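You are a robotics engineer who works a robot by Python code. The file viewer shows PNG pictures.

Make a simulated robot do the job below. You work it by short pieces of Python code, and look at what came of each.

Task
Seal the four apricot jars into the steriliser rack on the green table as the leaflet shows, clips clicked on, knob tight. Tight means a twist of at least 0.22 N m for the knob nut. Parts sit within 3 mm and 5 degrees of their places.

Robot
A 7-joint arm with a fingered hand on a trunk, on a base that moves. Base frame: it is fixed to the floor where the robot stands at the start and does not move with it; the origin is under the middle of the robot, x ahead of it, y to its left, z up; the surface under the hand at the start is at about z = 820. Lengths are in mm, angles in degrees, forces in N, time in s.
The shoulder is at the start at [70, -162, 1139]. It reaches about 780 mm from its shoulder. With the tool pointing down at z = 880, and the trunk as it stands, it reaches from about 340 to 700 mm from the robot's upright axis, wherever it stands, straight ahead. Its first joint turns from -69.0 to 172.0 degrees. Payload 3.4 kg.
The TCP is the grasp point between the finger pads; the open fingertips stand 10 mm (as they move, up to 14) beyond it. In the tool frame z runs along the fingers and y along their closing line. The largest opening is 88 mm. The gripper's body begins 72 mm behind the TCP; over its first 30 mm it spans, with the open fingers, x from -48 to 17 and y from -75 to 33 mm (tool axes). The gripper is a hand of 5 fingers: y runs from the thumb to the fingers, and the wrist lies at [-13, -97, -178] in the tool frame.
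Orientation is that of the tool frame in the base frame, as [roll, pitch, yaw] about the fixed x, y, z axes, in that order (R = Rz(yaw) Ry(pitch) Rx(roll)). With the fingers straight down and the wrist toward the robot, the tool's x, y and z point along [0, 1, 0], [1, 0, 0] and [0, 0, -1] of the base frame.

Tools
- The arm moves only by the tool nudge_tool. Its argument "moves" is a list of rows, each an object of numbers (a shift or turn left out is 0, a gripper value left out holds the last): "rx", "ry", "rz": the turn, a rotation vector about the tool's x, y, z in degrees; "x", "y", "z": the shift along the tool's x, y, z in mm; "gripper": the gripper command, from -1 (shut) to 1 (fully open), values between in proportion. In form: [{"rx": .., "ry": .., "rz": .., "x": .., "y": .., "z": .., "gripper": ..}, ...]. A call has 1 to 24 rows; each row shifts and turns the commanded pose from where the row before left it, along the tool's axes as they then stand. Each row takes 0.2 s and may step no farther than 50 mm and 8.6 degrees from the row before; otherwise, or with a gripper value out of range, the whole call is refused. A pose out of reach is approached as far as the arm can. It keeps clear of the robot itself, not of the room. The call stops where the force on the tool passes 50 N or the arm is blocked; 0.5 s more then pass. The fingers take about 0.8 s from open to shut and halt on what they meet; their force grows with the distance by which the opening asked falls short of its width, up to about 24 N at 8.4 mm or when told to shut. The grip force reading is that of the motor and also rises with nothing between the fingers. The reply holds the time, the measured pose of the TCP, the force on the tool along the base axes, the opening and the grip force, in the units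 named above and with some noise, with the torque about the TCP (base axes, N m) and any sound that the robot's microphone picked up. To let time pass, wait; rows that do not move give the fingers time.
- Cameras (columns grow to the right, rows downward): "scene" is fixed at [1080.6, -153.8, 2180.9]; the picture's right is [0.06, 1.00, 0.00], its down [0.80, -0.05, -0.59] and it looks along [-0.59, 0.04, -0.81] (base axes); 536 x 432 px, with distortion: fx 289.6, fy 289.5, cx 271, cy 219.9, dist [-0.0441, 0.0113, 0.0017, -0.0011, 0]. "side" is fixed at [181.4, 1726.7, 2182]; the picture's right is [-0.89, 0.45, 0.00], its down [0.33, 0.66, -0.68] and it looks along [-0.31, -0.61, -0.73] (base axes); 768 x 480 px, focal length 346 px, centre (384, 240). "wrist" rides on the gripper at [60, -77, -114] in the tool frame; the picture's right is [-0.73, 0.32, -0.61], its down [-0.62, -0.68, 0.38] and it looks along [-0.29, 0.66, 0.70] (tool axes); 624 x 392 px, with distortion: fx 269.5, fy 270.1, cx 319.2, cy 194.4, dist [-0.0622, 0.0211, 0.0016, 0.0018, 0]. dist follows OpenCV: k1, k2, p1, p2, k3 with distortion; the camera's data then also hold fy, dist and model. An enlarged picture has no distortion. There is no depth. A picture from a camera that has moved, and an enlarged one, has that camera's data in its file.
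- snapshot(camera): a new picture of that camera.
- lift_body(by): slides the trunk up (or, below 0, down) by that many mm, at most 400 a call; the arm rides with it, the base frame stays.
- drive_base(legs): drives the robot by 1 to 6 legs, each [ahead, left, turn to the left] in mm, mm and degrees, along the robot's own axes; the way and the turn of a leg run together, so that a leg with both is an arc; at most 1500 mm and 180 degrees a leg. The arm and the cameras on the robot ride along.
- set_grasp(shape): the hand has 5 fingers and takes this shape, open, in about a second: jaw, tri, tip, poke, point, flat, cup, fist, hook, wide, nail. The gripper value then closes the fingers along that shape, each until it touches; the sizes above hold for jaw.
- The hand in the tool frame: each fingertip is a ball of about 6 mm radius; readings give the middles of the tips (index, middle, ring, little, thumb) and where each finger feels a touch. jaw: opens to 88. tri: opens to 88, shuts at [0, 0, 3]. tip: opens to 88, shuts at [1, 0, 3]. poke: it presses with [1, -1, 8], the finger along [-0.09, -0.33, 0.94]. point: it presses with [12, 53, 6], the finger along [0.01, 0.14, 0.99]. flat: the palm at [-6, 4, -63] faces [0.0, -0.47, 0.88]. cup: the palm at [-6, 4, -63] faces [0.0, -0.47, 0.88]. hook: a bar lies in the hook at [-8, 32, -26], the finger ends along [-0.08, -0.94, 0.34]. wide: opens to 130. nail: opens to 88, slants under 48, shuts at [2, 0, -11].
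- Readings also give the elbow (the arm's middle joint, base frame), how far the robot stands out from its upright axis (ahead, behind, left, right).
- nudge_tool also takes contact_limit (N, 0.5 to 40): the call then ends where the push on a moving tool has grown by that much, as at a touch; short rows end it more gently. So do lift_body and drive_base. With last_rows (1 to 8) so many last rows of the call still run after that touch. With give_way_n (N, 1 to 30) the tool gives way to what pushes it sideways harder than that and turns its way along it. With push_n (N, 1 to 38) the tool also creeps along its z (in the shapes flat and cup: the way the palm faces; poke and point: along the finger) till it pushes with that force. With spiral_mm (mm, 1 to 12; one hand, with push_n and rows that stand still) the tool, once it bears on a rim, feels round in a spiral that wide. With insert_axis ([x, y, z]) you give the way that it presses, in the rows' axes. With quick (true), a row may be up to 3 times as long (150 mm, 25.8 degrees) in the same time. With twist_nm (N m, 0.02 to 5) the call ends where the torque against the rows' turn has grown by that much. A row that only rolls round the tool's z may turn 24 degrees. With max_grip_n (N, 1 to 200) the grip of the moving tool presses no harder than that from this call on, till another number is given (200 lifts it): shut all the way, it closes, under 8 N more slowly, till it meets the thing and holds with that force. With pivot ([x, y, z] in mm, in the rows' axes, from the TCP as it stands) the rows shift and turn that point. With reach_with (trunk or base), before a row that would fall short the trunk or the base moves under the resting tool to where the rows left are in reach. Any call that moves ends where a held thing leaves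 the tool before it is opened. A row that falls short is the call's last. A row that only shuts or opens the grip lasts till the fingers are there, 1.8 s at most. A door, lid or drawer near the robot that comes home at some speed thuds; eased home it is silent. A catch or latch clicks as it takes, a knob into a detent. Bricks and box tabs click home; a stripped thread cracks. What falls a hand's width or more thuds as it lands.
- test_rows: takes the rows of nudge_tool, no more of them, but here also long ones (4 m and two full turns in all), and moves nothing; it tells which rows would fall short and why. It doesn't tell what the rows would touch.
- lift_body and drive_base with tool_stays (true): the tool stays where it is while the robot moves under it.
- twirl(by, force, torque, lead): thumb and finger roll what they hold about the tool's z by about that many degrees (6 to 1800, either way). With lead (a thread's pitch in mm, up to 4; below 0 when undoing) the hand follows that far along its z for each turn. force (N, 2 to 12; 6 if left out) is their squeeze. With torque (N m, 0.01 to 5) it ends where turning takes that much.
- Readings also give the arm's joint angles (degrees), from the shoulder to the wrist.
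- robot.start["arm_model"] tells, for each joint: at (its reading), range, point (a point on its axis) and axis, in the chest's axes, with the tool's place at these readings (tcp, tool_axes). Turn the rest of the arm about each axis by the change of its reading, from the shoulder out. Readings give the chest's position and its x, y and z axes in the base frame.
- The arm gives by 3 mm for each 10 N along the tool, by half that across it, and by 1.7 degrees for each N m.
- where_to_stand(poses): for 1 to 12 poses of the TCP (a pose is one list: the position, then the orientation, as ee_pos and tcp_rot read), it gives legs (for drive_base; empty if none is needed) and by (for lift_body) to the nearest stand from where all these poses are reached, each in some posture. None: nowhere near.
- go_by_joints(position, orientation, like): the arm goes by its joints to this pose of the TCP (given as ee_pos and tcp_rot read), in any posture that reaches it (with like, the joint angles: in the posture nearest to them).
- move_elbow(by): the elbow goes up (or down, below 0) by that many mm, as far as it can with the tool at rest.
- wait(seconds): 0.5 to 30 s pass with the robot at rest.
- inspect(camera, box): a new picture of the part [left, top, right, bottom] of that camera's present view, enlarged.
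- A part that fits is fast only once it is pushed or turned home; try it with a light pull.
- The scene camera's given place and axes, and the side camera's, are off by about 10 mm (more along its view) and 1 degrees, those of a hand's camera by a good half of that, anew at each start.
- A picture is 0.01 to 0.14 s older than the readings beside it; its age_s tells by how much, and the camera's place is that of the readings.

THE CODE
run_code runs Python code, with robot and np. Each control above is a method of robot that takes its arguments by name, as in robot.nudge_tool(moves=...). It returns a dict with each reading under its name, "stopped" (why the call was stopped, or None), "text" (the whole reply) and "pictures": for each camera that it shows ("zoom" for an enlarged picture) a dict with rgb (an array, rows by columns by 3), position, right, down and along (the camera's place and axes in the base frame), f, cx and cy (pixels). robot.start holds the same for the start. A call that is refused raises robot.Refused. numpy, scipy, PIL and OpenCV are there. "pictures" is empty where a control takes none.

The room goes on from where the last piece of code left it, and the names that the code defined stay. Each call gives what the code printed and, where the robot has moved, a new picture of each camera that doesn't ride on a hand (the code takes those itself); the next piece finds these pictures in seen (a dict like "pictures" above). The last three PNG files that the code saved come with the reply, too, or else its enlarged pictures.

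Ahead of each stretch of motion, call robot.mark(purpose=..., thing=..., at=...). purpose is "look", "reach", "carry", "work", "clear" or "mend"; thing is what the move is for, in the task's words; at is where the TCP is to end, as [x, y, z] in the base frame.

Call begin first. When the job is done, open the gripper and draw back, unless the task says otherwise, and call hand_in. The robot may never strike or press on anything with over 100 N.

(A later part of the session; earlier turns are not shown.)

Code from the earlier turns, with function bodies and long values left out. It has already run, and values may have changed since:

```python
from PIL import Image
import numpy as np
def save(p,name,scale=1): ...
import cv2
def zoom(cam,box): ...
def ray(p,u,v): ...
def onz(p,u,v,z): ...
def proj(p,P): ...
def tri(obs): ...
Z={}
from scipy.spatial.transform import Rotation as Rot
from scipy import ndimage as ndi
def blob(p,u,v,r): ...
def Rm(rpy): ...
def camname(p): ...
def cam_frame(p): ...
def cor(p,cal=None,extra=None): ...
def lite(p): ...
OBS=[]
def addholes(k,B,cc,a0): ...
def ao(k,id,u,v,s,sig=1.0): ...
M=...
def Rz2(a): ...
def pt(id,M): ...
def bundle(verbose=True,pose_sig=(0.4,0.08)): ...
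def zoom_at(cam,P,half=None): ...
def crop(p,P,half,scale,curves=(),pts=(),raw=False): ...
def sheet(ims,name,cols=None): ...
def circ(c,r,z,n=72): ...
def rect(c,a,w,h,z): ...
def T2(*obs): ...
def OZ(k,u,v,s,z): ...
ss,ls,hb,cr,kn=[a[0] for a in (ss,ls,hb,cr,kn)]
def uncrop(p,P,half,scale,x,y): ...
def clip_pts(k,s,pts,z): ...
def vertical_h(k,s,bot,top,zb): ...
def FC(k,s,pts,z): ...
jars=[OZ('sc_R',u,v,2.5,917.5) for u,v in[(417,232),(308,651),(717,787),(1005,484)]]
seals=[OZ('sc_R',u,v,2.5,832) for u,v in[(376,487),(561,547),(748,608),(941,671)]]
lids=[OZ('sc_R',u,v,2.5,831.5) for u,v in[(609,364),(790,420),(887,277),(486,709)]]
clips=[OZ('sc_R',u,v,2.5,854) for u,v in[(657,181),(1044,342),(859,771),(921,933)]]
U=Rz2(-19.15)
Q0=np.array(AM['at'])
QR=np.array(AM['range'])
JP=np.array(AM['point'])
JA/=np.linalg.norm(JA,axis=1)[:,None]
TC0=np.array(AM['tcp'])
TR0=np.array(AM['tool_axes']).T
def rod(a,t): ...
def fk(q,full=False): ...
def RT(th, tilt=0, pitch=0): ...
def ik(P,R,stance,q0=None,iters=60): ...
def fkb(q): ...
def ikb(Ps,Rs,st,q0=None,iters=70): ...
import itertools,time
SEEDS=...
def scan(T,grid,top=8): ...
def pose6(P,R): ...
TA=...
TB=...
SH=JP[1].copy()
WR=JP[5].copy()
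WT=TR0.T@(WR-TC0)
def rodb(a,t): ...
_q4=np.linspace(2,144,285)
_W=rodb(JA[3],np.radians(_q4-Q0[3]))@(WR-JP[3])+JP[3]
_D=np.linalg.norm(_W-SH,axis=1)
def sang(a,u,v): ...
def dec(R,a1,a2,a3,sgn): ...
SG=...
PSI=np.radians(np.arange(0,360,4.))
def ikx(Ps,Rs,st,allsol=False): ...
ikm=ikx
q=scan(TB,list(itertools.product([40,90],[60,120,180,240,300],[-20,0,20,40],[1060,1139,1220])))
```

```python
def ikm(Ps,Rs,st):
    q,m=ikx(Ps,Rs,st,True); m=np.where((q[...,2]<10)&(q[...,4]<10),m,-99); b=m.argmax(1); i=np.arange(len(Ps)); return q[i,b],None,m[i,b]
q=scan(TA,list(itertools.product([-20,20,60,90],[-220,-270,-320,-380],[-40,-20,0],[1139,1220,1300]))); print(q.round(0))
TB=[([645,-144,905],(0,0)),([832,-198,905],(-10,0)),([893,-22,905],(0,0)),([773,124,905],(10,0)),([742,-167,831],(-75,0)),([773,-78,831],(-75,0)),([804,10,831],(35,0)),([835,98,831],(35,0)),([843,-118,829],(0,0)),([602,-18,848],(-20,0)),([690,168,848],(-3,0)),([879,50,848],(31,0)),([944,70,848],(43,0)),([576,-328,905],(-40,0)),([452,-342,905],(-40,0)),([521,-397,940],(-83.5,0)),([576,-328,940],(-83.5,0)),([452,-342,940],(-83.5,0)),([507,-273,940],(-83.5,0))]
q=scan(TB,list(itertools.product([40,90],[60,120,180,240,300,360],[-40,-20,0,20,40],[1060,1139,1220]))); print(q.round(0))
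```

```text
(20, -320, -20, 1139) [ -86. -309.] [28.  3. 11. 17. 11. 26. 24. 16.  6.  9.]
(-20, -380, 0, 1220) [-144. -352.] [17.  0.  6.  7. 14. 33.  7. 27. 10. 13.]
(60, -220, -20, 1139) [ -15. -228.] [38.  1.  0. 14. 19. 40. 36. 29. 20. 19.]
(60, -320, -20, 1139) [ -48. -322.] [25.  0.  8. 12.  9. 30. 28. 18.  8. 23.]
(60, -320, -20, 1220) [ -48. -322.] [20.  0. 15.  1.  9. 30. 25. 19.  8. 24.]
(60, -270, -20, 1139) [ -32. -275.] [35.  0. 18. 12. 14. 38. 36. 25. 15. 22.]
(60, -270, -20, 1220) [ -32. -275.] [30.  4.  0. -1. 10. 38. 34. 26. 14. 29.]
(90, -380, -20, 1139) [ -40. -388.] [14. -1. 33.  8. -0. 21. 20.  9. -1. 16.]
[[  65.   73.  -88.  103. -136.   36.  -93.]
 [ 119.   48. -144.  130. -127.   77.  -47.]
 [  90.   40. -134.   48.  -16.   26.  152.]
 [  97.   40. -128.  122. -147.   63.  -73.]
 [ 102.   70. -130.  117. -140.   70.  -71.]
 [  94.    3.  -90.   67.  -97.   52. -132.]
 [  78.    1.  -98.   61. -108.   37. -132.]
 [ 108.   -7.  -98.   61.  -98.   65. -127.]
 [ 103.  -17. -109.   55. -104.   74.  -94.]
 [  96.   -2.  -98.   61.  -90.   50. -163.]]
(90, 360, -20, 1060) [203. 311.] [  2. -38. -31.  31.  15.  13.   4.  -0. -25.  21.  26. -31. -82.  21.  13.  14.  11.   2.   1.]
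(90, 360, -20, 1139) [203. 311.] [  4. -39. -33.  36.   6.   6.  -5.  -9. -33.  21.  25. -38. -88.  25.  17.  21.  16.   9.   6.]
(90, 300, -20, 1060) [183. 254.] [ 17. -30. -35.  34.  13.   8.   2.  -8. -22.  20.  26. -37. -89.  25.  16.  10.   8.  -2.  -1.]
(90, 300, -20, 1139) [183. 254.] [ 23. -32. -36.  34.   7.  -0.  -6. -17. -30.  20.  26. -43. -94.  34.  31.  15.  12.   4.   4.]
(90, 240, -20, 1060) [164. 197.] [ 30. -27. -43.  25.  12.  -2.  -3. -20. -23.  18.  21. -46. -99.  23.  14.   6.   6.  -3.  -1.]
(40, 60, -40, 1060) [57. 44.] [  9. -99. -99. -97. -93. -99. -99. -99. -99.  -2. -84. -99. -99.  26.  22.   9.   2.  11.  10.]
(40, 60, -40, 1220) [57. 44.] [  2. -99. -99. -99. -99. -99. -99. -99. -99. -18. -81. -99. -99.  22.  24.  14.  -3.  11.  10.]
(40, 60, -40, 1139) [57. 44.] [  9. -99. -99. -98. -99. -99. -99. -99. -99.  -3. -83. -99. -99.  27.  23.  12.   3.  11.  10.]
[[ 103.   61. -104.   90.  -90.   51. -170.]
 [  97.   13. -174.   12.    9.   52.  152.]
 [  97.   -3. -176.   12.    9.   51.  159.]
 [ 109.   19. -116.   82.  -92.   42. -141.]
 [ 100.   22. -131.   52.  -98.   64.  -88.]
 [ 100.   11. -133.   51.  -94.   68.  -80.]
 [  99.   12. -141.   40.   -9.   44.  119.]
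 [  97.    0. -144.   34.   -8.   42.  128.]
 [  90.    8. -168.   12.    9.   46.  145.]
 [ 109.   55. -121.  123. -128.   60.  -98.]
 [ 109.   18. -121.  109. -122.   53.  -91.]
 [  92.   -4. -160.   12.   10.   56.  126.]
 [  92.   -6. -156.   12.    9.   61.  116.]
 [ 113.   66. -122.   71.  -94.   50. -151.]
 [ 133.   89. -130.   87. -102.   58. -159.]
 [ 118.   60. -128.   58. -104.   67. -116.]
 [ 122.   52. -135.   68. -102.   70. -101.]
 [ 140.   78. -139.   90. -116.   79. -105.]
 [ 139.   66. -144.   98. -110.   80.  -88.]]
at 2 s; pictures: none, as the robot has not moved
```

```python
TH=np.arange(-180,121,5.)
def thr(P,st,tilt=0,mm=6):
    q,_,m=ikm([P]*len(TH),[RT(t,tilt) for t in TH],st); ok=m>=mm
    if not ok.any(): return '-'
    lab,n=ndi.label(ok); return ' '.join('%d..%d'%(TH[lab==i+1][0],TH[lab==i+1][-1]) for i in range(n))
def table(PP,sts):
    print(' '*8,*['%-22s'%str(s) for s in sts])
    for n,P,*t in PP: print('%-8s'%n,*['%-22s'%thr(P,(*(U@s[:2]),s[2],s[3]),*t) for s in sts])
PA=[('ss',[304,-772,845],25),('ls',[241,-685,895]),('hub',[419,-810,833],20),('hub0',[419,-810,833]),('cross',[314,-574,832]),('knob',[216,-792,845]),('posthi',[514,-335,1010],20),('postlo',[514,-335,850],20),('post',[514,-335,1060]),('knobon',[514,-335,990])]
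table(PA,[(60,-270,-20,1139),(20,-320,-20,1139),(40,-290,-10,1180),(0,-330,0,1180),(60,-270,-10,1250),(20,-290,-20,1250)])
PB=[('j%d'%i,[*p[:2],905]) for i,p in enumerate(jars)]+[('s%d'%i,p) for i,p in enumerate(seals)]+[('l%d'%i,p) for i,p in enumerate(lids)]+[('c%d'%i,p) for i,p in enumerate(clips)]+[('far',[576,-328,930]),('near',[452,-342,930]),('right',[521,-397,930]),('left',[507,-273,930]),('nearhi',[452,-342,1010])]
table(PB,[(90,120,20,1139),(90,200,20,1139),(90,200,0,1139),(90,280,10,1139),(90,200,40,1139),(90,200,20,1220)])
```

```text
(60, -270, -20, 1139)  (20, -320, -20, 1139)  (40, -290, -10, 1180)  (0, -330, 0, 1180)     (60, -270, -10, 1250)  (20, -290, -20, 1250) 
ss       -100..30               -100..25               -105..-90 -70..30      -100..-85 -65..-60 -15..30 -125..-100 -65..15     -145..-90 -60..0      
ls       -50..0 20..95          -50..10 30..105        -45..-40 55..105       75..100                45..120                -70..120              
hub      -135..-10              -125..-20              -140..-15              -130..-15              -130..-25              -90..-55              
hub0     -110..-20 -5..15       -90..-15 -5..5         -110..-15 -5..15       -100..-15 -5..10       -100..0                -                     
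cross    -40..30 40..120        -80..-75 -65..35 45..120 -40..-35 -10..120      -40..120               -180..-155 0..120      -105..-90 -80..-35 -5..120
knob     -75..-40 10..75        -80..-5 10..85         -80..-65 40..85        60..85                 -160..-160 -140..-75 -45..-35 5..90 -145..65              
posthi   -75..60                -55..30                -85..60                -80..50                -90..70                -65..35               
postlo   -70..50                -55..25                -85..50                -85..40                -85..45                -60..10               
post     -45..85                -25..25 35..50         -60..35 45..90         -50..35 45..75         -65..40 50..105        -40..65               
knobon   -50..90                -30..55                -60..90                -55..35 45..80         -65..40 50..105        -40..30 40..60        
         (90, 120, 20, 1139)    (90, 200, 20, 1139)    (90, 200, 0, 1139)     (90, 280, 10, 1139)    (90, 200, 40, 1139)    (90, 200, 20, 1220)   
j0       -20..-10 65..105       -                      -55..20 35..100        60..80                 -                      -45..-40 75..105      
j1       -70..0 15..25          -75..-5 5..15          -40..-15               -65..-5                -70..-70               -65..-10 0..5         
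j2       -                      -45..5 15..20          -                      -45..0 10..10          -70..10 25..35         -30..5                
j3       -50..40 55..90         -50..40 55..110        -55..35 45..80         -55..35 50..105        -20..40 60..115        -65..100              
s0       -75..15 30..75         -80..10 20..65         -90..10 20..50         -100..0 10..45         -                      -110..50              
s1       -75..25 35..75         -75..20 30..75         -80..15 25..55         -90..10 25..60         75..80                 -100..60              
s2       -70..30 40..65         -75..25 35..75         -60..20 30..50         -85..20 30..65         -60..-5 50..85         -80..60               
s3       -30..30 40..45         -65..30 40..65         -20..20                -75..25 35..60         -70..30 45..80         -50..45               
l0       -45..40 50..120        -40..30 45..120        -70..30 45..110        -55..20 35..110        -                      -90..120              
l1       -55..45 60..120        -55..-55 -45..40 55..120 -70..40 50..100        -60..35 45..120        100..120               -90..-90 -80..115     
l2       -40..65 75..120        -20..55 70..120        -70..55 65..120        -25..50 60..120        -5..-5 115..120        -35..-5 20..120       
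l3       -55..10 20..25         -70..5 15..25          -                      -65..-5 5..10          -90..-30 20..35        -50..5                
c0       -10..50 65..120        -10..0 85..120         -40..-40 -30..45 55..120 -25..-5 65..120        -                      -180..-180 5..120     
c1       -55..-55 -45..60 70..120 -40..60 70..120        -65..120               -60..-60 -45..55 65..120 -5..55 70..120         -55..120              
c2       -                      -45..15 30..35         -                      -50..10 20..30         -75..20 35..55         -25..10               
c3       -                      -                      -                      -                      -10..-5                -                     
far      -                      -                      -55..-50 30..60        -                      -                      -                     
near     -                      -                      -                      -                      -                      -                     
right    -                      -                      40..40                 -                      -                      -                     
left     -                      -                      -                      -                      -                      -                     
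nearhi   -                      -                      -                      -                      -                      -
at 2 s; pictures: none, as the robot has not moved
```

```python
def ikm(Ps,Rs,st):
    global SG
    s0=SG; q1,m1=ikx(Ps,Rs,st,True); SG=(-s0[0],s0[1]); q2,m2=ikx(Ps,Rs,st,True); SG=s0
    q=np.concatenate([q1,q2],1); m=np.concatenate([m1,m2],1)
    m=np.where((q[...,2]<10)&(q[...,4]<10)&(q[...,6]<60),m,-99); b=m.argmax(1); i=np.arange(len(Ps)); return q[i,b],None,m[i,b]
table(PA,[(60,-270,-20,1139),(20,-320,-20,1139),(40,-290,-10,1180),(0,-330,0,1180),(60,-270,-10,1250),(20,-290,-20,1250)])
table(PB,[(90,120,20,1139),(90,200,20,1139),(90,200,0,1139),(90,280,10,1139),(90,200,40,1139),(90,200,20,1220)])
```

```text
(60, -270, -20, 1139)  (20, -320, -20, 1139)  (40, -290, -10, 1180)  (0, -330, 0, 1180)     (60, -270, -10, 1250)  (20, -290, -20, 1250) 
ss       -100..-25              -100..-20              -105..-90 -70..-25     -100..-85 -65..-60 -40..-30 -125..-100 -65..-35    -145..-90 -60..-30    
ls       -70..10 60..115        -50..15 65..75         -105..15 60..120       -180..20 65..120       -5..15 50..70 95..120  -70..15 90..120       
hub      -135..-30              -125..-30              -140..-30              -130..-30              -130..-40              -90..-55              
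hub0     -110..-20              -90..-15               -110..-15              -100..-15              -100..-20              -                     
cross    -40..30 115..120       -80..-75 -65..35 115..120 -40..-35 -10..35 115..120 -40..35 115..120       -180..-155 0..40 100..120 -105..-90 -80..-35 -5..35 95..120
knob     -130..-10 45..60       -80..0 85..85          -115..-5 45..55 75..85 -130..-5 50..70 80..85 -160..-160 -140..-75 -45..-35 45..90 -145..-5 55..65       
posthi   -75..30                -55..20                -85..30                -80..25                -90..30                -65..20               
postlo   -70..25                -55..15                -85..25                -85..20                -85..20                -60..10               
post     -45..35                -25..25                -60..35                -50..35                -65..40                -40..30               
knobon   -50..35                -30..30                -60..40                -55..35                -65..40                -40..30               
         (90, 120, 20, 1139)    (90, 200, 20, 1139)    (90, 200, 0, 1139)     (90, 280, 10, 1139)    (90, 200, 40, 1139)    (90, 200, 20, 1220)   
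j0       -95..30 95..120        -140..15 80..110       -55..20                -135..5 75..90         -175..10 75..105       -105..20 75..95       
j1       -70..0                 -75..-5                -40..-15               -65..-15               -90..-10               -65..-10              
j2       -                      -45..5                 -                      -45..0                 -70..10                -30..5                
j3       -50..40                -50..40                -55..35                -55..35                -60..40 115..115       -65..40               
s0       -75..15                -80..10                -90..10                -100..0                -120..5                -110..10              
s1       -75..25                -75..20                -80..15                -90..10                -95..15                -100..20              
s2       -70..30                -75..25                -60..20                -85..20                -60..25                -80..25               
s3       -30..30                -65..30                -20..20                -75..25                -70..30                -50..25               
l0       -45..40                -55..35 120..120       -70..30                -55..25 105..110       -160..30 80..120       -90..35 100..120      
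l1       -55..45                -55..-55 -45..40       -70..40                -60..35 115..120       -100..40 95..120       -90..-90 -80..45 110..115
l2       -40..65                -20..55                -70..55                -25..50                -100..60 95..120       -35..-5 20..60        
l3       -55..10                -70..5                 -                      -65..-5                -90..0                 -50..0                
c0       -10..60 105..120       -55..-25 -10..50 90..120 -40..-40 -30..45       -65..40 85..120        -180..-65 10..40 75..120 -180..-180 5..55 75..75
c1       -55..-55 -45..60       -40..60                -65..55                -60..-60 -45..55       -30..60 110..120       -55..60               
c2       -                      -45..15                -                      -50..10                -75..20                -25..10               
c3       -                      -                      -                      -                      -10..-5                -                     
far      -165..0 70..80         -165..-15 60..60       -135..-10              -155..-25              -165..-30              -160..-15 55..65      
near     -180..-10 50..100      -180..-25 45..65       -180..-15 55..75       -180..-30 45..45       -180..-85 40..45       -180..-20 35..75      
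right    -175..-15 55..65       -170..-30              -155..-20              -155..-40              -165..-50              -165..-25             
left     -180..-70 -25..5 60..120 -180..-10 55..90       -150..0 65..95         -180..-20 55..65       -180..-75 50..75       -180..0 50..120       
nearhi   -150..-40 60..75       -180..-75 50..50       -140..-20 55..60       -175..-35              -180..-115             -180..-25 45..65
at 2 s; pictures: none, as the robot has not moved
```

```python
table(PA,[(50,-350,-10,1139),(50,-350,-10,1200),(70,-340,-20,1180),(30,-380,-10,1180),(50,-360,-20,1200),(70,-360,-10,1220)])
```

```text
(50, -350, -10, 1139)  (50, -350, -10, 1200)  (70, -340, -20, 1180)  (30, -380, -10, 1180)  (50, -360, -20, 1200)  (70, -360, -10, 1220) 
ss       -100..-15              -90..-90 -55..-20      -90..-85 -55..-15      -85..-80 -55..-15      -95..-85 -50..-15      -50..-15              
ls       5..25 70..120          -15..30 60..110        -10..30 60..90 120..120 -15..35 70..115        -40..25 115..120       -5..35 65..100        
hub      -120..-20              -140..-25              -130..-20              -130..-20              -130..-25              -135..-20             
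hub0     -110..-5               -115..-5               -110..-5               -105..-5               -100..-5               -120..0               
cross    -25..45                -30..-30 5..45 120..120 -35..-20 0..45 120..120 -40..45                -60..-60 -45..-20 0..45 120..120 -180..-160 10..55     
knob     -170..5 50..115        -70..-60 -45..-35 -15..10 45..55 85..115 -70..10 45..45 85..105 -65..10 50..65 95..110 -75..5 85..110         -70..-70 0..10 35..50 85..120
posthi   -65..30                -65..30                -50..30                -60..25                -45..25                -65..35               
postlo   -65..30                -65..25                -50..25                -55..20                -40..20                -60..25               
post     -40..35                -40..40                -25..35                -30..35                -15..35                -40..45               
knobon   -40..40                -40..40                -25..40                -30..35                -15..35                -40..45
at 2 s; pictures: none, as the robot has not moved
```

```python
table(PA,[(55,-335,-12,1139),(40,-335,-15,1139)])
S={}
LOG=[]
def upd(r,show=True):
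    for k in r:
        if k not in('pictures','text'): S[k]=r[k]
    S['text']=r['text']; LOG.append(r['text'])
    if show: st(r)
    return r
def hand_angles(R):
    y=R[:,1]; th=np.degrees(np.arctan2(y[1],y[0])); D=RT(th).T@R; e=Rot.from_matrix(D).as_euler('YXZ',degrees=True); return np.round([th,e[0],e[1]],1)
def st(r=None):
    r=r or S
    known=('t:','ee_pos','tcp_rot','force:','ft_torque','gripper_width','grasp_force','shape','fingertips','joint angles','elbow','trunk travel','robot x','stands out','chest')
    ex=[l for l in r['text'].split('\n') if not l.startswith(known)]
    print('P',r['ee_pos'],'th/tilt/pitch',hand_angles(Rm(r['tcp_rot'])),'F',r['force'],'w',r['gripper_width'],'gf',r['grasp_force'],'q',np.round(r['joint angles']).astype(int),'|',' | '.join(ex))
def cur(): return np.array(S['ee_pos'],float),Rm(S['tcp_rot'])
def stance(): return (*S['robot x, y, heading'],S['chest position'][2])
def leg_to(x,y,h):
    x0,y0,h0=S['robot x, y, heading']; d=Rz2(-h0)@[x-x0,y-y0]; t=np.radians(h-h0)
    if abs(t)>1e-3: d=np.linalg.solve(np.array([[np.sin(t),-(1-np.cos(t))],[1-np.cos(t),np.sin(t)]])/t,d)
    return [float(d[0]),float(d[1]),float(h-h0)]
upd(robot.wait(seconds=0.5))
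tgt=U@[48,-335]; print(tgt,leg_to(*tgt,-13))
robot.mark(purpose='reach',thing='short spacer sleeve',at=[304,-772,850])
upd(robot.drive_base(legs=[leg_to(*tgt,-13)]))
r=upd(robot.set_grasp(shape='tri')); print(r['text'])
w=robot.snapshot(camera='wrist')['pictures']['wrist']; save(w,'a.png',2)
R=cur()[1]; print((R.T@(w['position']-cur()[0])).round(2))
```

```text
(55, -335, -12, 1139)  (40, -335, -15, 1139) 
ss       -100..-20              -90..-20              
ls       0..20 65..120          -15..20 70..110       
hub      -120..-20              -125..-25             
hub0     -110..-5               -110..-10             
cross    -30..40                -40..40 120..120      
knob     -160..5 50..105        -105..0 50..80 90..90 
posthi   -65..30                -60..30               
postlo   -65..30                -60..25               
post     -40..35                -35..35               
knobon   -45..40                -35..35               
P [500.8, -222.1, 1127.4] th/tilt/pitch [0.  0.1 0.1] F [-0.2, -1.3, 0.1] w 87.6 gf 0.0 q [ 121   59  -95  109  -96   81 -130] | mean force: [0.36, 0.23, 0.21]
[ -64.55037921 -332.20814039] [-27.445584988076966, -335.169288195742, -12.8]
P [375.1, -661.3, 1127.8] th/tilt/pitch [-12.7   0.    0.1] F [-0.6, 0.0, 0.2] w 87.6 gf 0.2 q [ 121   59  -95  109  -97   81 -130] | 
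P [375.5, -662.2, 1127.9] th/tilt/pitch [-12.8   0.1   0.1] F [-0.6, 0.2, -0.2] w 86.1 gf 0.0 q [ 121   59  -95  109  -96   81 -130] | 
t: 6.0
ee_pos: [375.5, -662.2, 1127.9]
tcp_rot: [-179.9, -0.1, 77.2]
force: [-0.6, 0.2, -0.2]
ft_torque: [-0.03, 0.01, 0.0]
gripper_width: 86.1
grasp_force: 0.0
shape: tri
fingertips: [[7.2, 48.7, 1.2], [-7.1, 49.3, 3.1], [-19.9, -6.7, -44.4], [-31.2, -8.2, -46.3], [1.0, -49.5, 0.5]]
joint angles: [120.8, 59.2, -95.4, 108.8, -96.5, 80.9, -129.7]
elbow: [64.0, -787.1, 1227.2]
trunk travel left (down, up): [-625.0, 315.0]
robot x, y, heading: [-65.2, -336.3, -12.9]
stands out: [565.0, 261.0, 261.0, 481.0]
chest position: [-65.3, -336.8, 1139.4]
chest axes: [[0.9749, -0.2226, -0.0006], [0.2226, 0.9749, 0.002], [0.0001, -0.0021, 1.0]]
[  59.53  -79.82 -113.36]
at 6 s; pictures: scene, side, a.png
```

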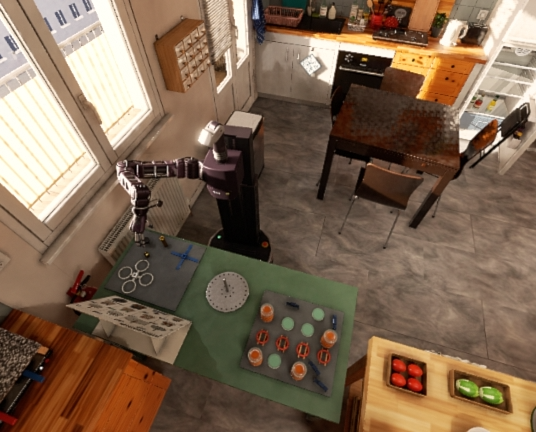

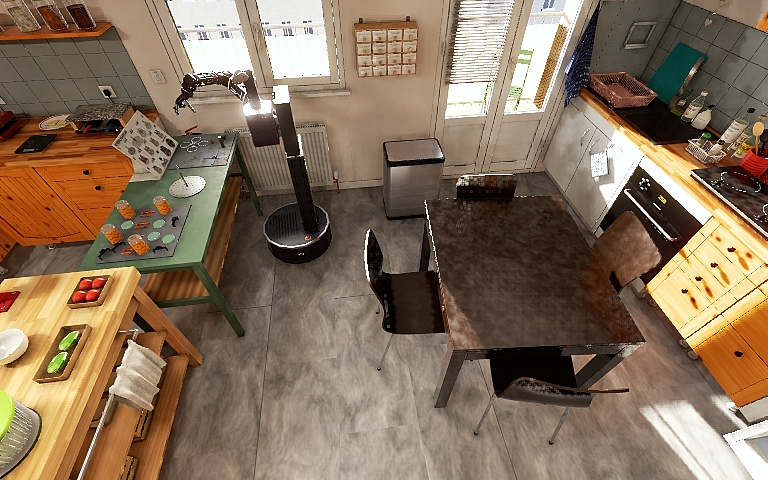

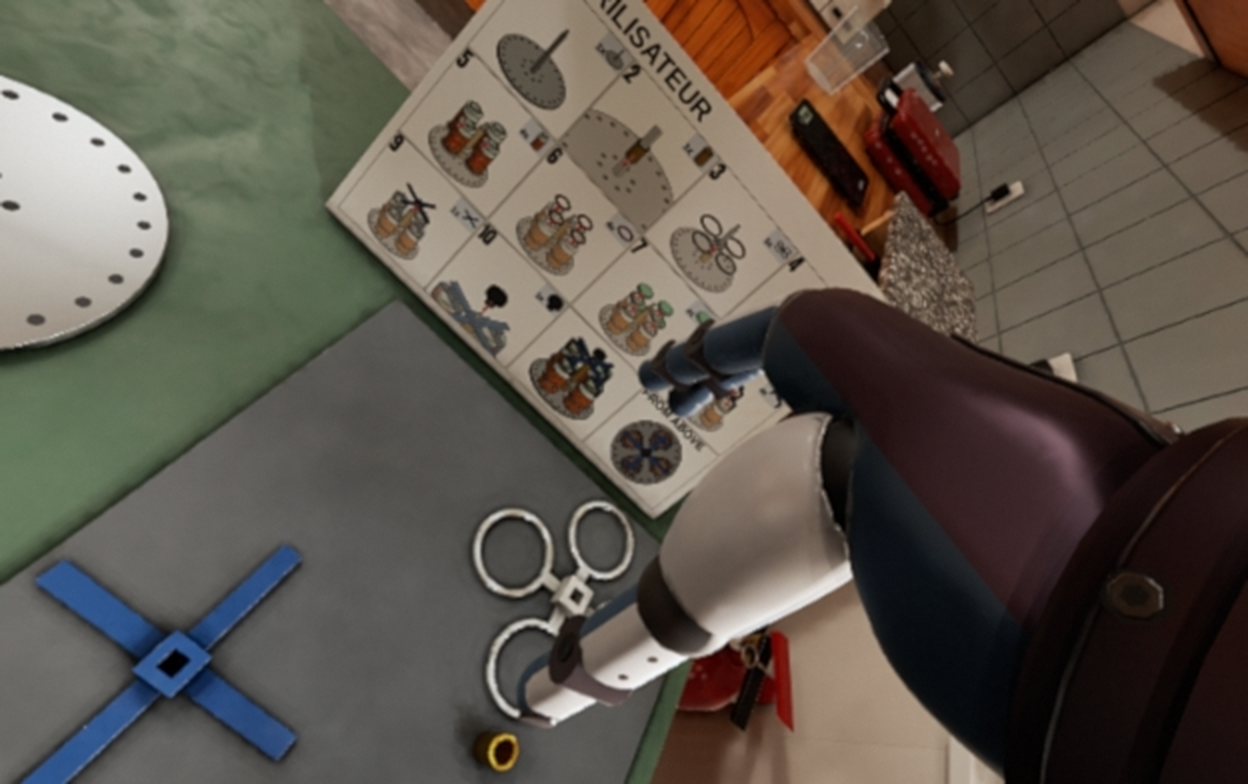

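```python
z=zoom('wrist',[258,170,362,245]); save(z,'a.png',2)
z=zoom('wrist',[205,40,385,160]); save(z,'b.png',2)
z=zoom_at('side',[600,-750,930]); 
src=proj(cor(z),np.array([M['lf%d'%i] for i in range(4)]))
Mx=cv2.getPerspectiveTransform(src.astype(np.float32),np.array([[0,0],[1500,0],[1500,1100],[0,1100]],np.float32))
Image.fromarray(cv2.warpPerspective(z['rgb'],Mx,(1500,1100),flags=cv2.INTER_CUBIC)).save('c.png')
```

```text
at 6 s; pictures: a.png, b.png, c.png
```

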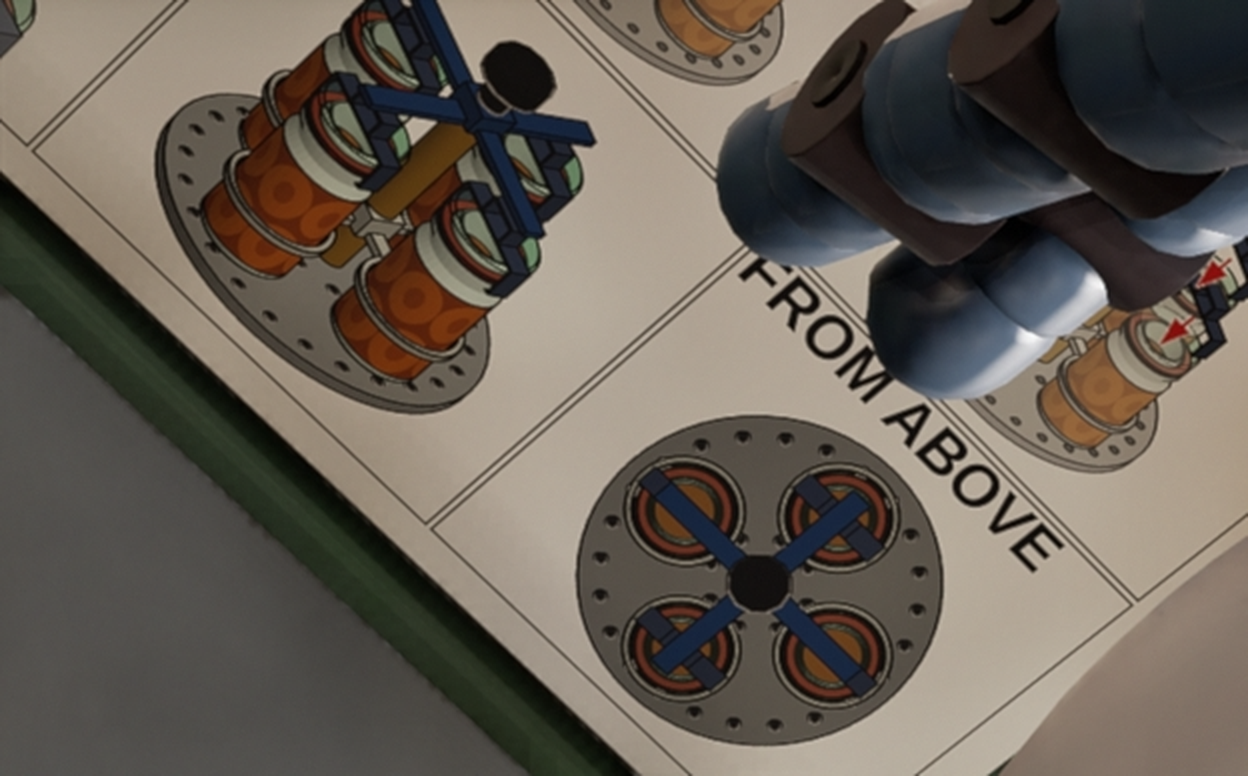

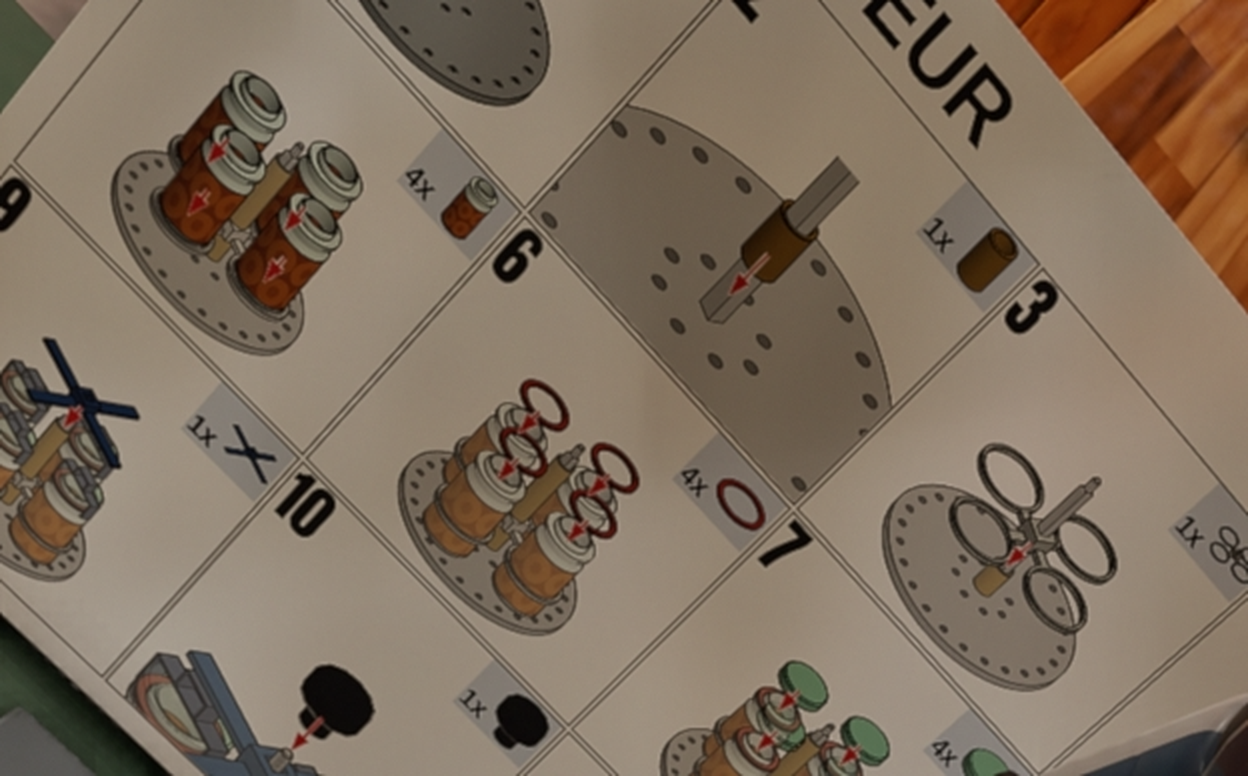

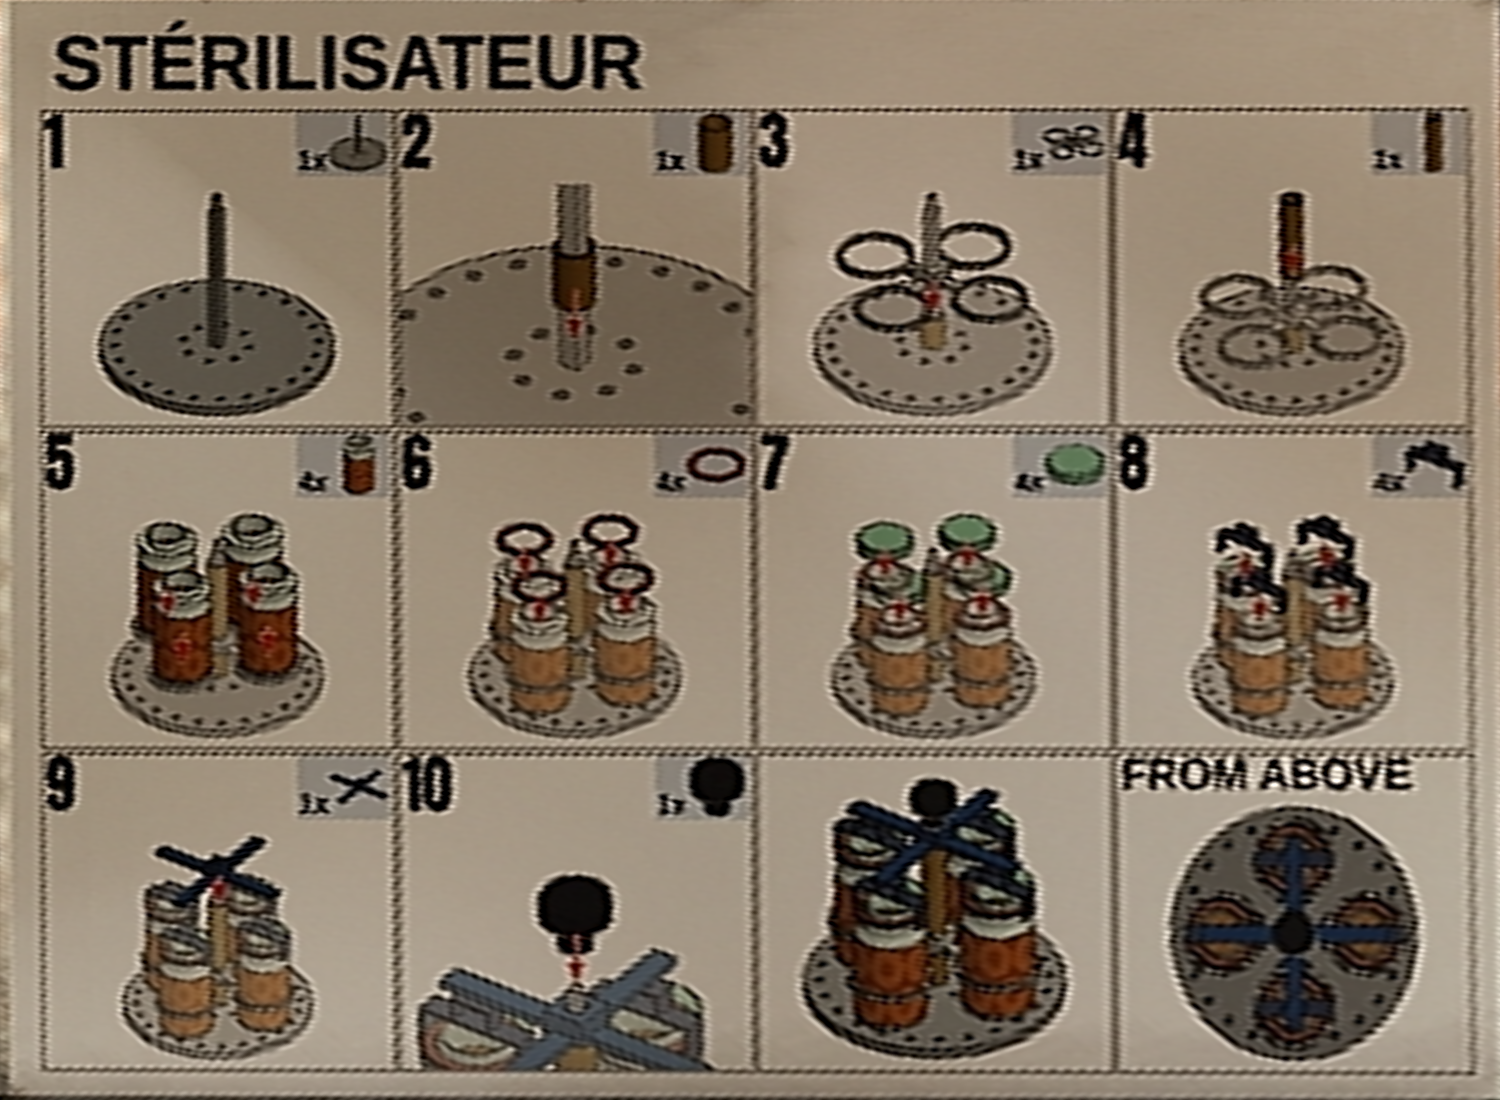

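```python
def wzoom(P,half=52):
    p=robot.snapshot(camera='wrist')['pictures']['wrist']
    u,v=proj(cor(p),P); hw=half; hh=hw*392/624
    u=np.clip(u,hw,624-hw); v=np.clip(v,hh,392-hh)
    return zoom('wrist',[round(u-hw),round(v-hh),round(u+hw),round(v+hh)])
def holes_in(p,sig=0.5,tol=None,show=None):
    q=cor(p); out=[]
    ids=[('ho',i) for i in range(24)]+[('hi',i) for i in range(8)]
    for id in ids:
        P=pt(id,M); Zc=(P-q['position'])@q['along']
        if Zc<30: continue
        u,v=proj(q,P); rr=q['f']*3.8/Zc*np.linalg.norm(P-q['position'])/Zc
        best=None
        for du,dv in [(0,0),(1,0),(-1,0),(0,1),(0,-1),(1,1),(-1,-1),(1,-1),(-1,1)]:
            b=blob(p,u+du*rr,v+dv*rr,int(rr*2.1+2))
            if b is not None and np.hypot(b[0]-u,b[1]-v)<rr*2: 
                b=blob(p,*b,int(rr*1.7+2))
                if b is not None: best=b;break
        if best is not None: out.append((lite(p),id,*best,sig))
    if len(out)>2:
        e=np.array([np.array(o[2:4])-proj(q,pt(o[1],M)) for o in out]); md=np.median(e,0); keep=np.linalg.norm(e-md,axis=1)<(tol or 2+0.25*np.linalg.norm(md)); out=[o for o,k in zip(out,keep) if k]
        print('holes',len(out),'median offset px',md.round(1),'f',q['f'])
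    return out
Z['w2_plate']=zoom('wrist',[0,30,130,180]); h=holes_in(Z['w2_plate']); OBS+=h
for n,P in (('ss',ss),('hb',hb),('cr',cr),('ls',ls)): M[n]=P.copy()
ao('sc_L2',('P','ss'),458,414,2.5,.5);ao('sd_L',('P','ss'),897,355,2,.5);ao('sc_L2',('P','ls'),697,182,2.5,.5);ao('sd_L',('P','ls'),1000,322,2,.5)
ao('sc_L2',('P','hb'),287,732,2.5,.5);ao('sd_L',('P','hb'),692,393,2,.5);ao('sc_L2',('P','cr'),1027,444,2.5,.5);ao('sd_L',('P','cr'),940,555,2,.5)
ims=[]
for n in('ss','hb','cr'):
    Z['w2_'+n]=wzoom(M[n]); P=M[n]
    cs=[circ(P,10.5,P[2]),circ(P,7.3,P[2])] if n=='ss' else [rect(P,-19.5 if n=='hb' else -21.2,24,24,P[2]),rect(P,-19.5 if n=='hb' else -21.2,11,11,P[2])]
    ims.append(crop(Z['w2_'+n],P,120,2.5,cs,[P]))
for n in('lf3','lf2'):
    Z['w2_'+n]=wzoom(M[n]); ims.append(crop(Z['w2_'+n],M[n],120,2.5,pts=[M[n]]))
Z['w2_L']=wzoom(pt(('L',1,1),M)); ims.append(crop(Z['w2_L'],pt(('L',1,1),M),120,2.5,pts=[pt(('L',1,1),M)]))
sheet(ims,'a.png',3)
```

```text
holes 11 median offset px [0.1 0.8] f 660.1
at 6 s; pictures: a.png
```

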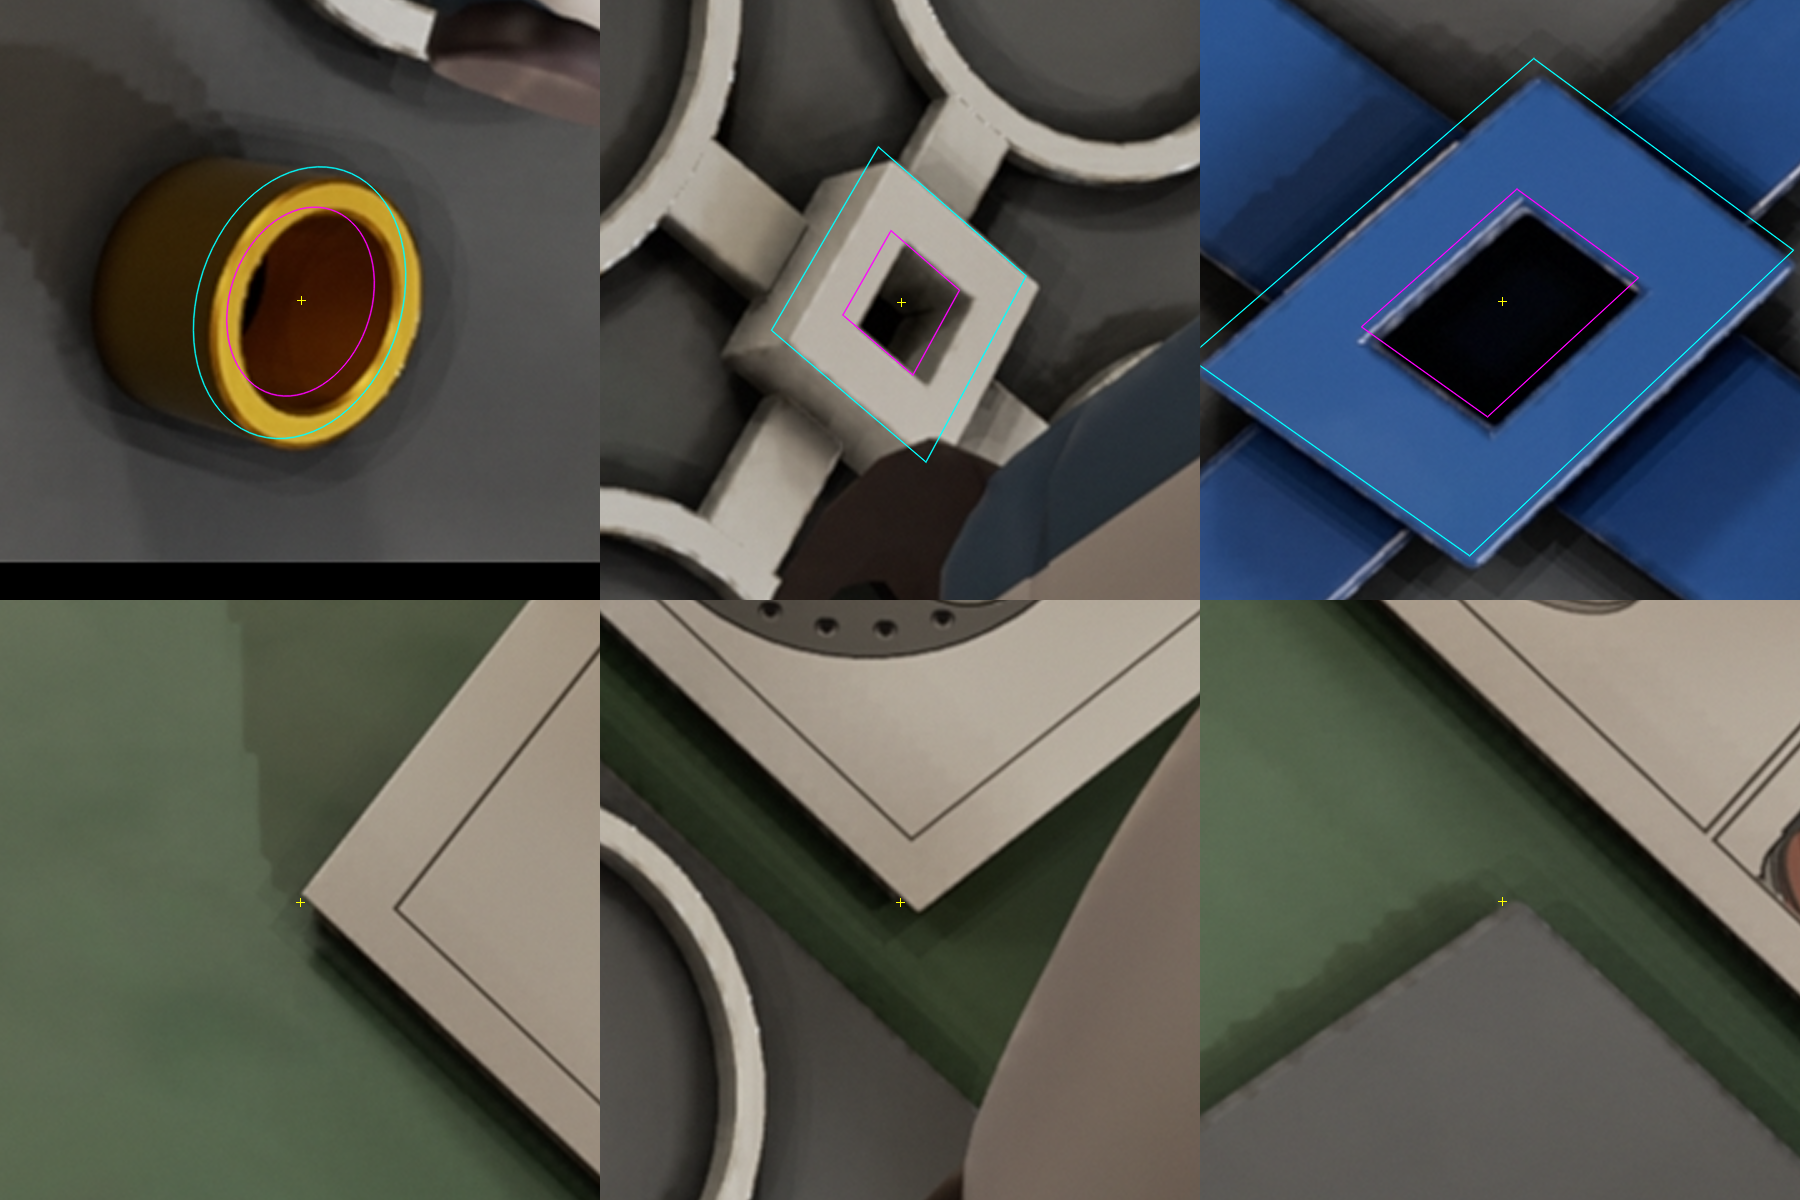

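```python
def aoc(k,id,P,half,scale,x,y,sig=1.5): OBS.append((lite(Z[k]),id,*uncrop(Z[k],P,half,scale,x,y),sig))
aoc('w2_ss',('P','ss'),M['ss'],120,2.5,316,313); aoc('w2_hb',('P','hb'),M['hb'],120,2.5,914-600,313); aoc('w2_cr',('P','cr'),M['cr'],120,2.5,1506-1200,315)
aoc('w2_lf3',('P','lf3'),M['lf3'],120,2.5,302,293,3); aoc('w2_lf2',('P','lf2'),M['lf2'],120,2.5,319,312,3)
bundle()
def path(wps,start=None,v=42,w=7.2,rad=40,g0=None,ease=True):
    # wps: list of (P,R,gripper or None); returns rows and poses
    P0,R0=start or cur(); g=GRIP[0] if g0 is None else g0
    Ps=[np.array(P0,float)]; Rs=[R0]; Gs=[g]
    for wp in wps:
        Ps.append(np.array(wp[0],float)); Rs.append(Rs[-1] if wp[1] is None else wp[1]); Gs.append(Gs[-1] if len(wp)<3 or wp[2] is None else wp[2])
    n=len(Ps)-1; L=[np.linalg.norm(Ps[i+1]-Ps[i]) for i in range(n)]
    def lin(t):
        i=min(int(t),n-1); a=t-i; dr=Rot.from_matrix(Rs[i].T@Rs[i+1]).as_rotvec()
        return Ps[i]*(1-a)+Ps[i+1]*a, Rs[i]@Rot.from_rotvec(dr*a).as_matrix(), Gs[i]*(1-a)+Gs[i+1]*a
    rads=np.broadcast_to(rad,(max(n-1,1),))
    def at(t):
        P,R,G=lin(t); k=int(round(t))
        if 0<k<n:
            a=min(.45,rads[k-1]/max(L[k-1],1e-6)); b=min(.45,rads[k-1]/max(L[k],1e-6))
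            if k-a<t<k+b:
                s=(t-(k-a))/a/2 if t<k else .5+(t-k)/b/2
                P=(1-s)**2*lin(k-a)[0]+2*s*(1-s)*Ps[k]+s*s*lin(k+b)[0]
        return P,R,G
    ts=np.linspace(0,n,60*n+1); D=[at(t) for t in ts]
    ds=[max(np.linalg.norm(D[i+1][0]-D[i][0])/v,np.degrees(Rot.from_matrix(D[i][1].T@D[i+1][1]).magnitude())/w,abs(D[i+1][2]-D[i][2])/0.6,1e-9) for i in range(len(ts)-1)]
    s=np.r_[0,np.cumsum(ds)]; T=s[-1]
    for N in range(1,200):
        k=np.arange(N); prof=np.minimum(1,np.minimum((k+1)/2.0,(N-k)/2.6)) if ease else np.ones(N)
        if prof.sum()>=T-1e-6: break
    sk=np.cumsum(prof)/prof.sum()*T
    rows=[]; P,R=Ps[0],Rs[0]; poses=[]
    for x in sk:
        Pn,Rn,G=at(float(np.interp(x,s,ts))); d=R.T@(Pn-P); rv=Rot.from_matrix(R.T@Rn).as_rotvec(degrees=True)
        row={a:round(float(b),3) for a,b in zip(('x','y','z','rx','ry','rz'),np.r_[d,rv])}
        if len(set(Gs))>1: row['gripper']=round(float(np.clip(G,-1,1)),3)
        rows.append(row); P,R=Pn,Rn; poses.append((Pn,Rn))
    return rows,poses,Gs[-1]
GRIP=[1.0]
def gw(wd): return wd/88*2-1
def check(wps,**kw):
    rows,poses,_=path(wps,**kw); q,_,m=ikm([p[0] for p in poses],[p[1] for p in poses],stance())
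    print(len(rows),'rows; my margins',m.round(0)); 
    if kw.get('start') is None: print(robot.test_rows(moves=rows[:24])['text'])
def go(wps,v=42,w=7.2,rad=40,ease=True,show=True,hold=0,**kw):
    rows,poses,g=path(wps,v=v,w=w,rad=rad,ease=ease); rows+=[{'x':0}]*hold
    for i in range(0,len(rows),24):
        r=upd(robot.nudge_tool(moves=rows[i:i+24],**kw),show and (i+24>=len(rows)))
        if r['stopped']: 
            if not show or i+24<len(rows): st(r)
            break
    GRIP[0]=g
    if show: print('   off target',(np.array(r['ee_pos'])-poses[-1][0]).round(1),Rot.from_matrix(cur()[1]@poses[-1][1].T).as_rotvec(degrees=True).round(1),'stopped:',r['stopped'])
    return r
def hx(th): return np.r_[Rz2(th)@[0,1],0]
def hy(th): return np.r_[Rz2(th)@[1,0],0]
G=np.r_[M['ss'][:2],843]-1.3*hx(-30); Rg=RT(-30,25)
check([(G+[0,0,70],Rg,gw(52)),(G,Rg)])
```

```text
scene 32 rms 0.18 []
side 33 rms 0.1 []
wrist 22 rms 0.06 []
scene 4 rms 0.42 []
side 3 rms 0.34 []
wrist 1 rms 0.8 []
wrist 1 rms 0.92 []
scene 4 rms 0.39 []
wrist 1 rms 1.42 []
side 4 rms 0.67 []
scene 4 rms 0.9 []
wrist 11 rms 0.06 []
scene 4 rms 0.13 []
side 4 rms 0.16 []
wrist 1 rms 0.49 []
wrist 1 rms 0.48 []
wrist 1 rms 0.09 []
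wrist 1 rms 0.78 []
wrist 1 rms 0.98 []
scene [ 0.03 -5.42 -9.44 -0.23 -0.38 -1.36] [3.93 4.28 4.87 0.1  0.11 0.1 ]
side [-2.31  3.99  6.53 -0.29 -0.18  0.06] [4.41 3.98 5.56 0.05 0.09 0.09]
wrist [-0.1  -0.42 -1.62 -0.24 -0.07  0.2 ] [2.88 2.95 4.01 0.11 0.1  0.1 ]
plate [ 513.39 -335.17  823.27  -16.05   91.79   29.92] [3.72 3.07 3.84 0.11 0.23 0.09]
R [750.21 -20.83 -19.21 183.71 198.75] [4.09 3.16 0.14 0.58 0.64]
L [ 366.65 -710.13  -19.24  183.54  198.33] [3.77 3.53 0.16 0.65 0.81]
zt [821.78] [3.85]
tip [ 513.36 -335.05  974.36] [3.73 3.08 3.77]
lf0 [ 800.99 -545.84 1077.79] [4.4  3.83 3.89]
lf1 [ 659.22 -940.89 1078.15] [4.46 4.44 4.02]
lf2 [ 518.83 -890.29  819.76] [4.21 4.18 4.27]
lf3 [ 659.86 -494.66  818.54] [4.2  3.43 4.1 ]
ss [ 302.43 -772.99  852.28] [3.67 3.54 3.92]
hb [ 417.47 -810.93  838.41] [3.87 3.67 3.91]
cr [ 312.88 -574.23  836.49] [3.53 3.2  3.88]
ls [ 240.27 -684.87  903.65] [3.54 3.38 3.84]
[[-0.03  0.    0.29 -0.03  0.   -0.  ]
 [ 0.03 -0.   -0.28  0.03 -0.   -0.01]]
9 rows; my margins [18. 18. 20. 26. 27. 30. 33. 35. 37.]
every row is in reach
fingertips at the last pose, as now bent (base frame): [[346.0, -792.0, 845.0], [341.0, -803.0, 838.0], [276.0, -803.0, 875.0], [270.0, -810.0, 872.0], [257.0, -748.0, 843.0]]
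at 6 s; pictures: scene, side
```

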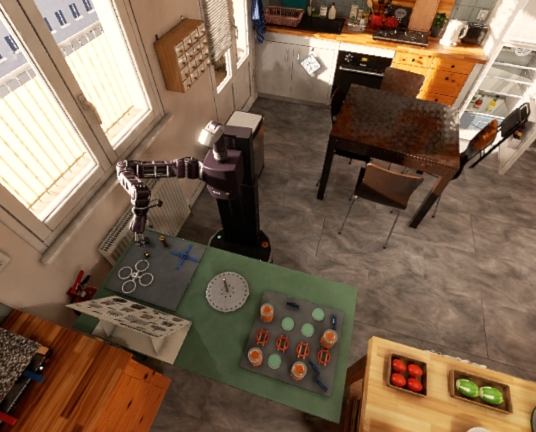

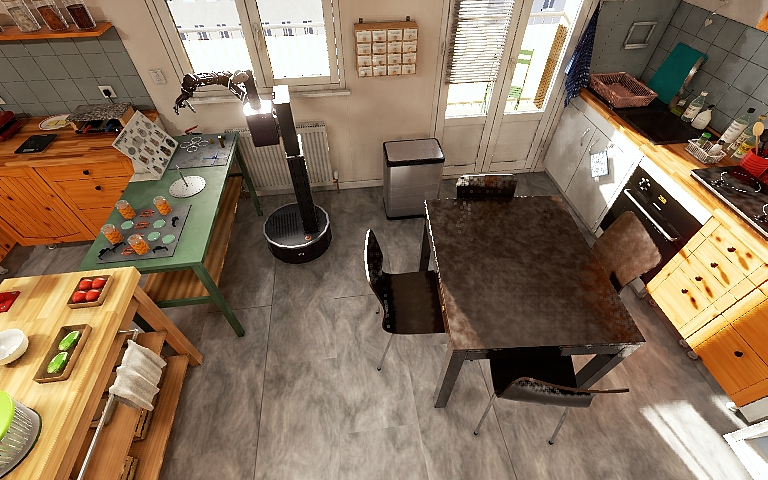

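```python
robot.mark(purpose='reach',thing='short spacer sleeve',at=G.round(0).tolist())
go([(G+[0,0,90],Rg,gw(50)),(G+[0,0,35],Rg)])
def wcheck():
    w=robot.snapshot(camera='wrist')['pictures']['wrist']; P,R=cur(); 
    print('cam in tool',(R.T@(w['position']-P)).round(2),(R.T@w['along']).round(4),(R.T@w['right']).round(4)); return w
w=wcheck(); save(w,'a.png',1.5)
ims=[]
for n in('ss','hb'):
    Z['w3_'+n]=wzoom(M[n],70); P=M[n]
    cs=[circ(P,10.5,P[2]),circ(P,7.3,P[2])] if n=='ss' else [rect(P,-19.5 if n=='hb' else -21.2,24,24,P[2]),rect(P,-19.5 if n=='hb' else -21.2,11,11,P[2])]
    ims.append(crop(Z['w3_'+n],P,190,2,cs,[P]))
sheet(ims,'b.png'); print(S['text'])
```

```text
P [301.6, -776.8, 878.2] th/tilt/pitch [-29.9  24.8  -0. ] F [0.1, -0.3, -0.3] w 48.8 gf 0.1 q [  96   89 -118  110 -115   27 -119] | joints allow a turn about the tool's z of: [130.0, 0.0]
   off target [-0.2 -2.7  0.2] [-0.2  0.1  0.1] stopped: None
cam in tool [  58.74  -79.72 -113.2 ] [-0.289   0.6578  0.6956] [-0.7275  0.3215 -0.6062]
t: 8.3
ee_pos: [301.6, -776.8, 878.2]
tcp_rot: [180.0, -24.8, 60.1]
force: [0.1, -0.3, -0.3]
ft_torque: [-0.01, 0.01, 0.01]
gripper_width: 48.8
grasp_force: 0.1
shape: tri
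fingertips: [[7.7, 30.4, 3.0], [-6.7, 30.7, 2.6], [-21.8, -6.6, -47.3], [-30.1, -6.5, -52.8], [-0.2, -31.4, 1.5]]
joint angles: [95.5, 88.8, -117.8, 110.5, -115.1, 27.2, -119.2]
elbow: [-72.0, -818.4, 1128.8]
joints allow a turn about the tool's z of: [130.0, 0.0]
trunk travel left (down, up): [-625.0, 315.0]
robot x, y, heading: [-65.3, -336.3, -12.9]
stands out: [506.0, 261.0, 261.0, 532.0]
chest position: [-65.2, -336.5, 1141.0]
chest axes: [[0.9749, -0.2227, -0.0001], [0.2227, 0.9749, 0.0025], [-0.0005, -0.0024, 1.0]]
at 8 s; pictures: scene, side, a.png, b.png
```

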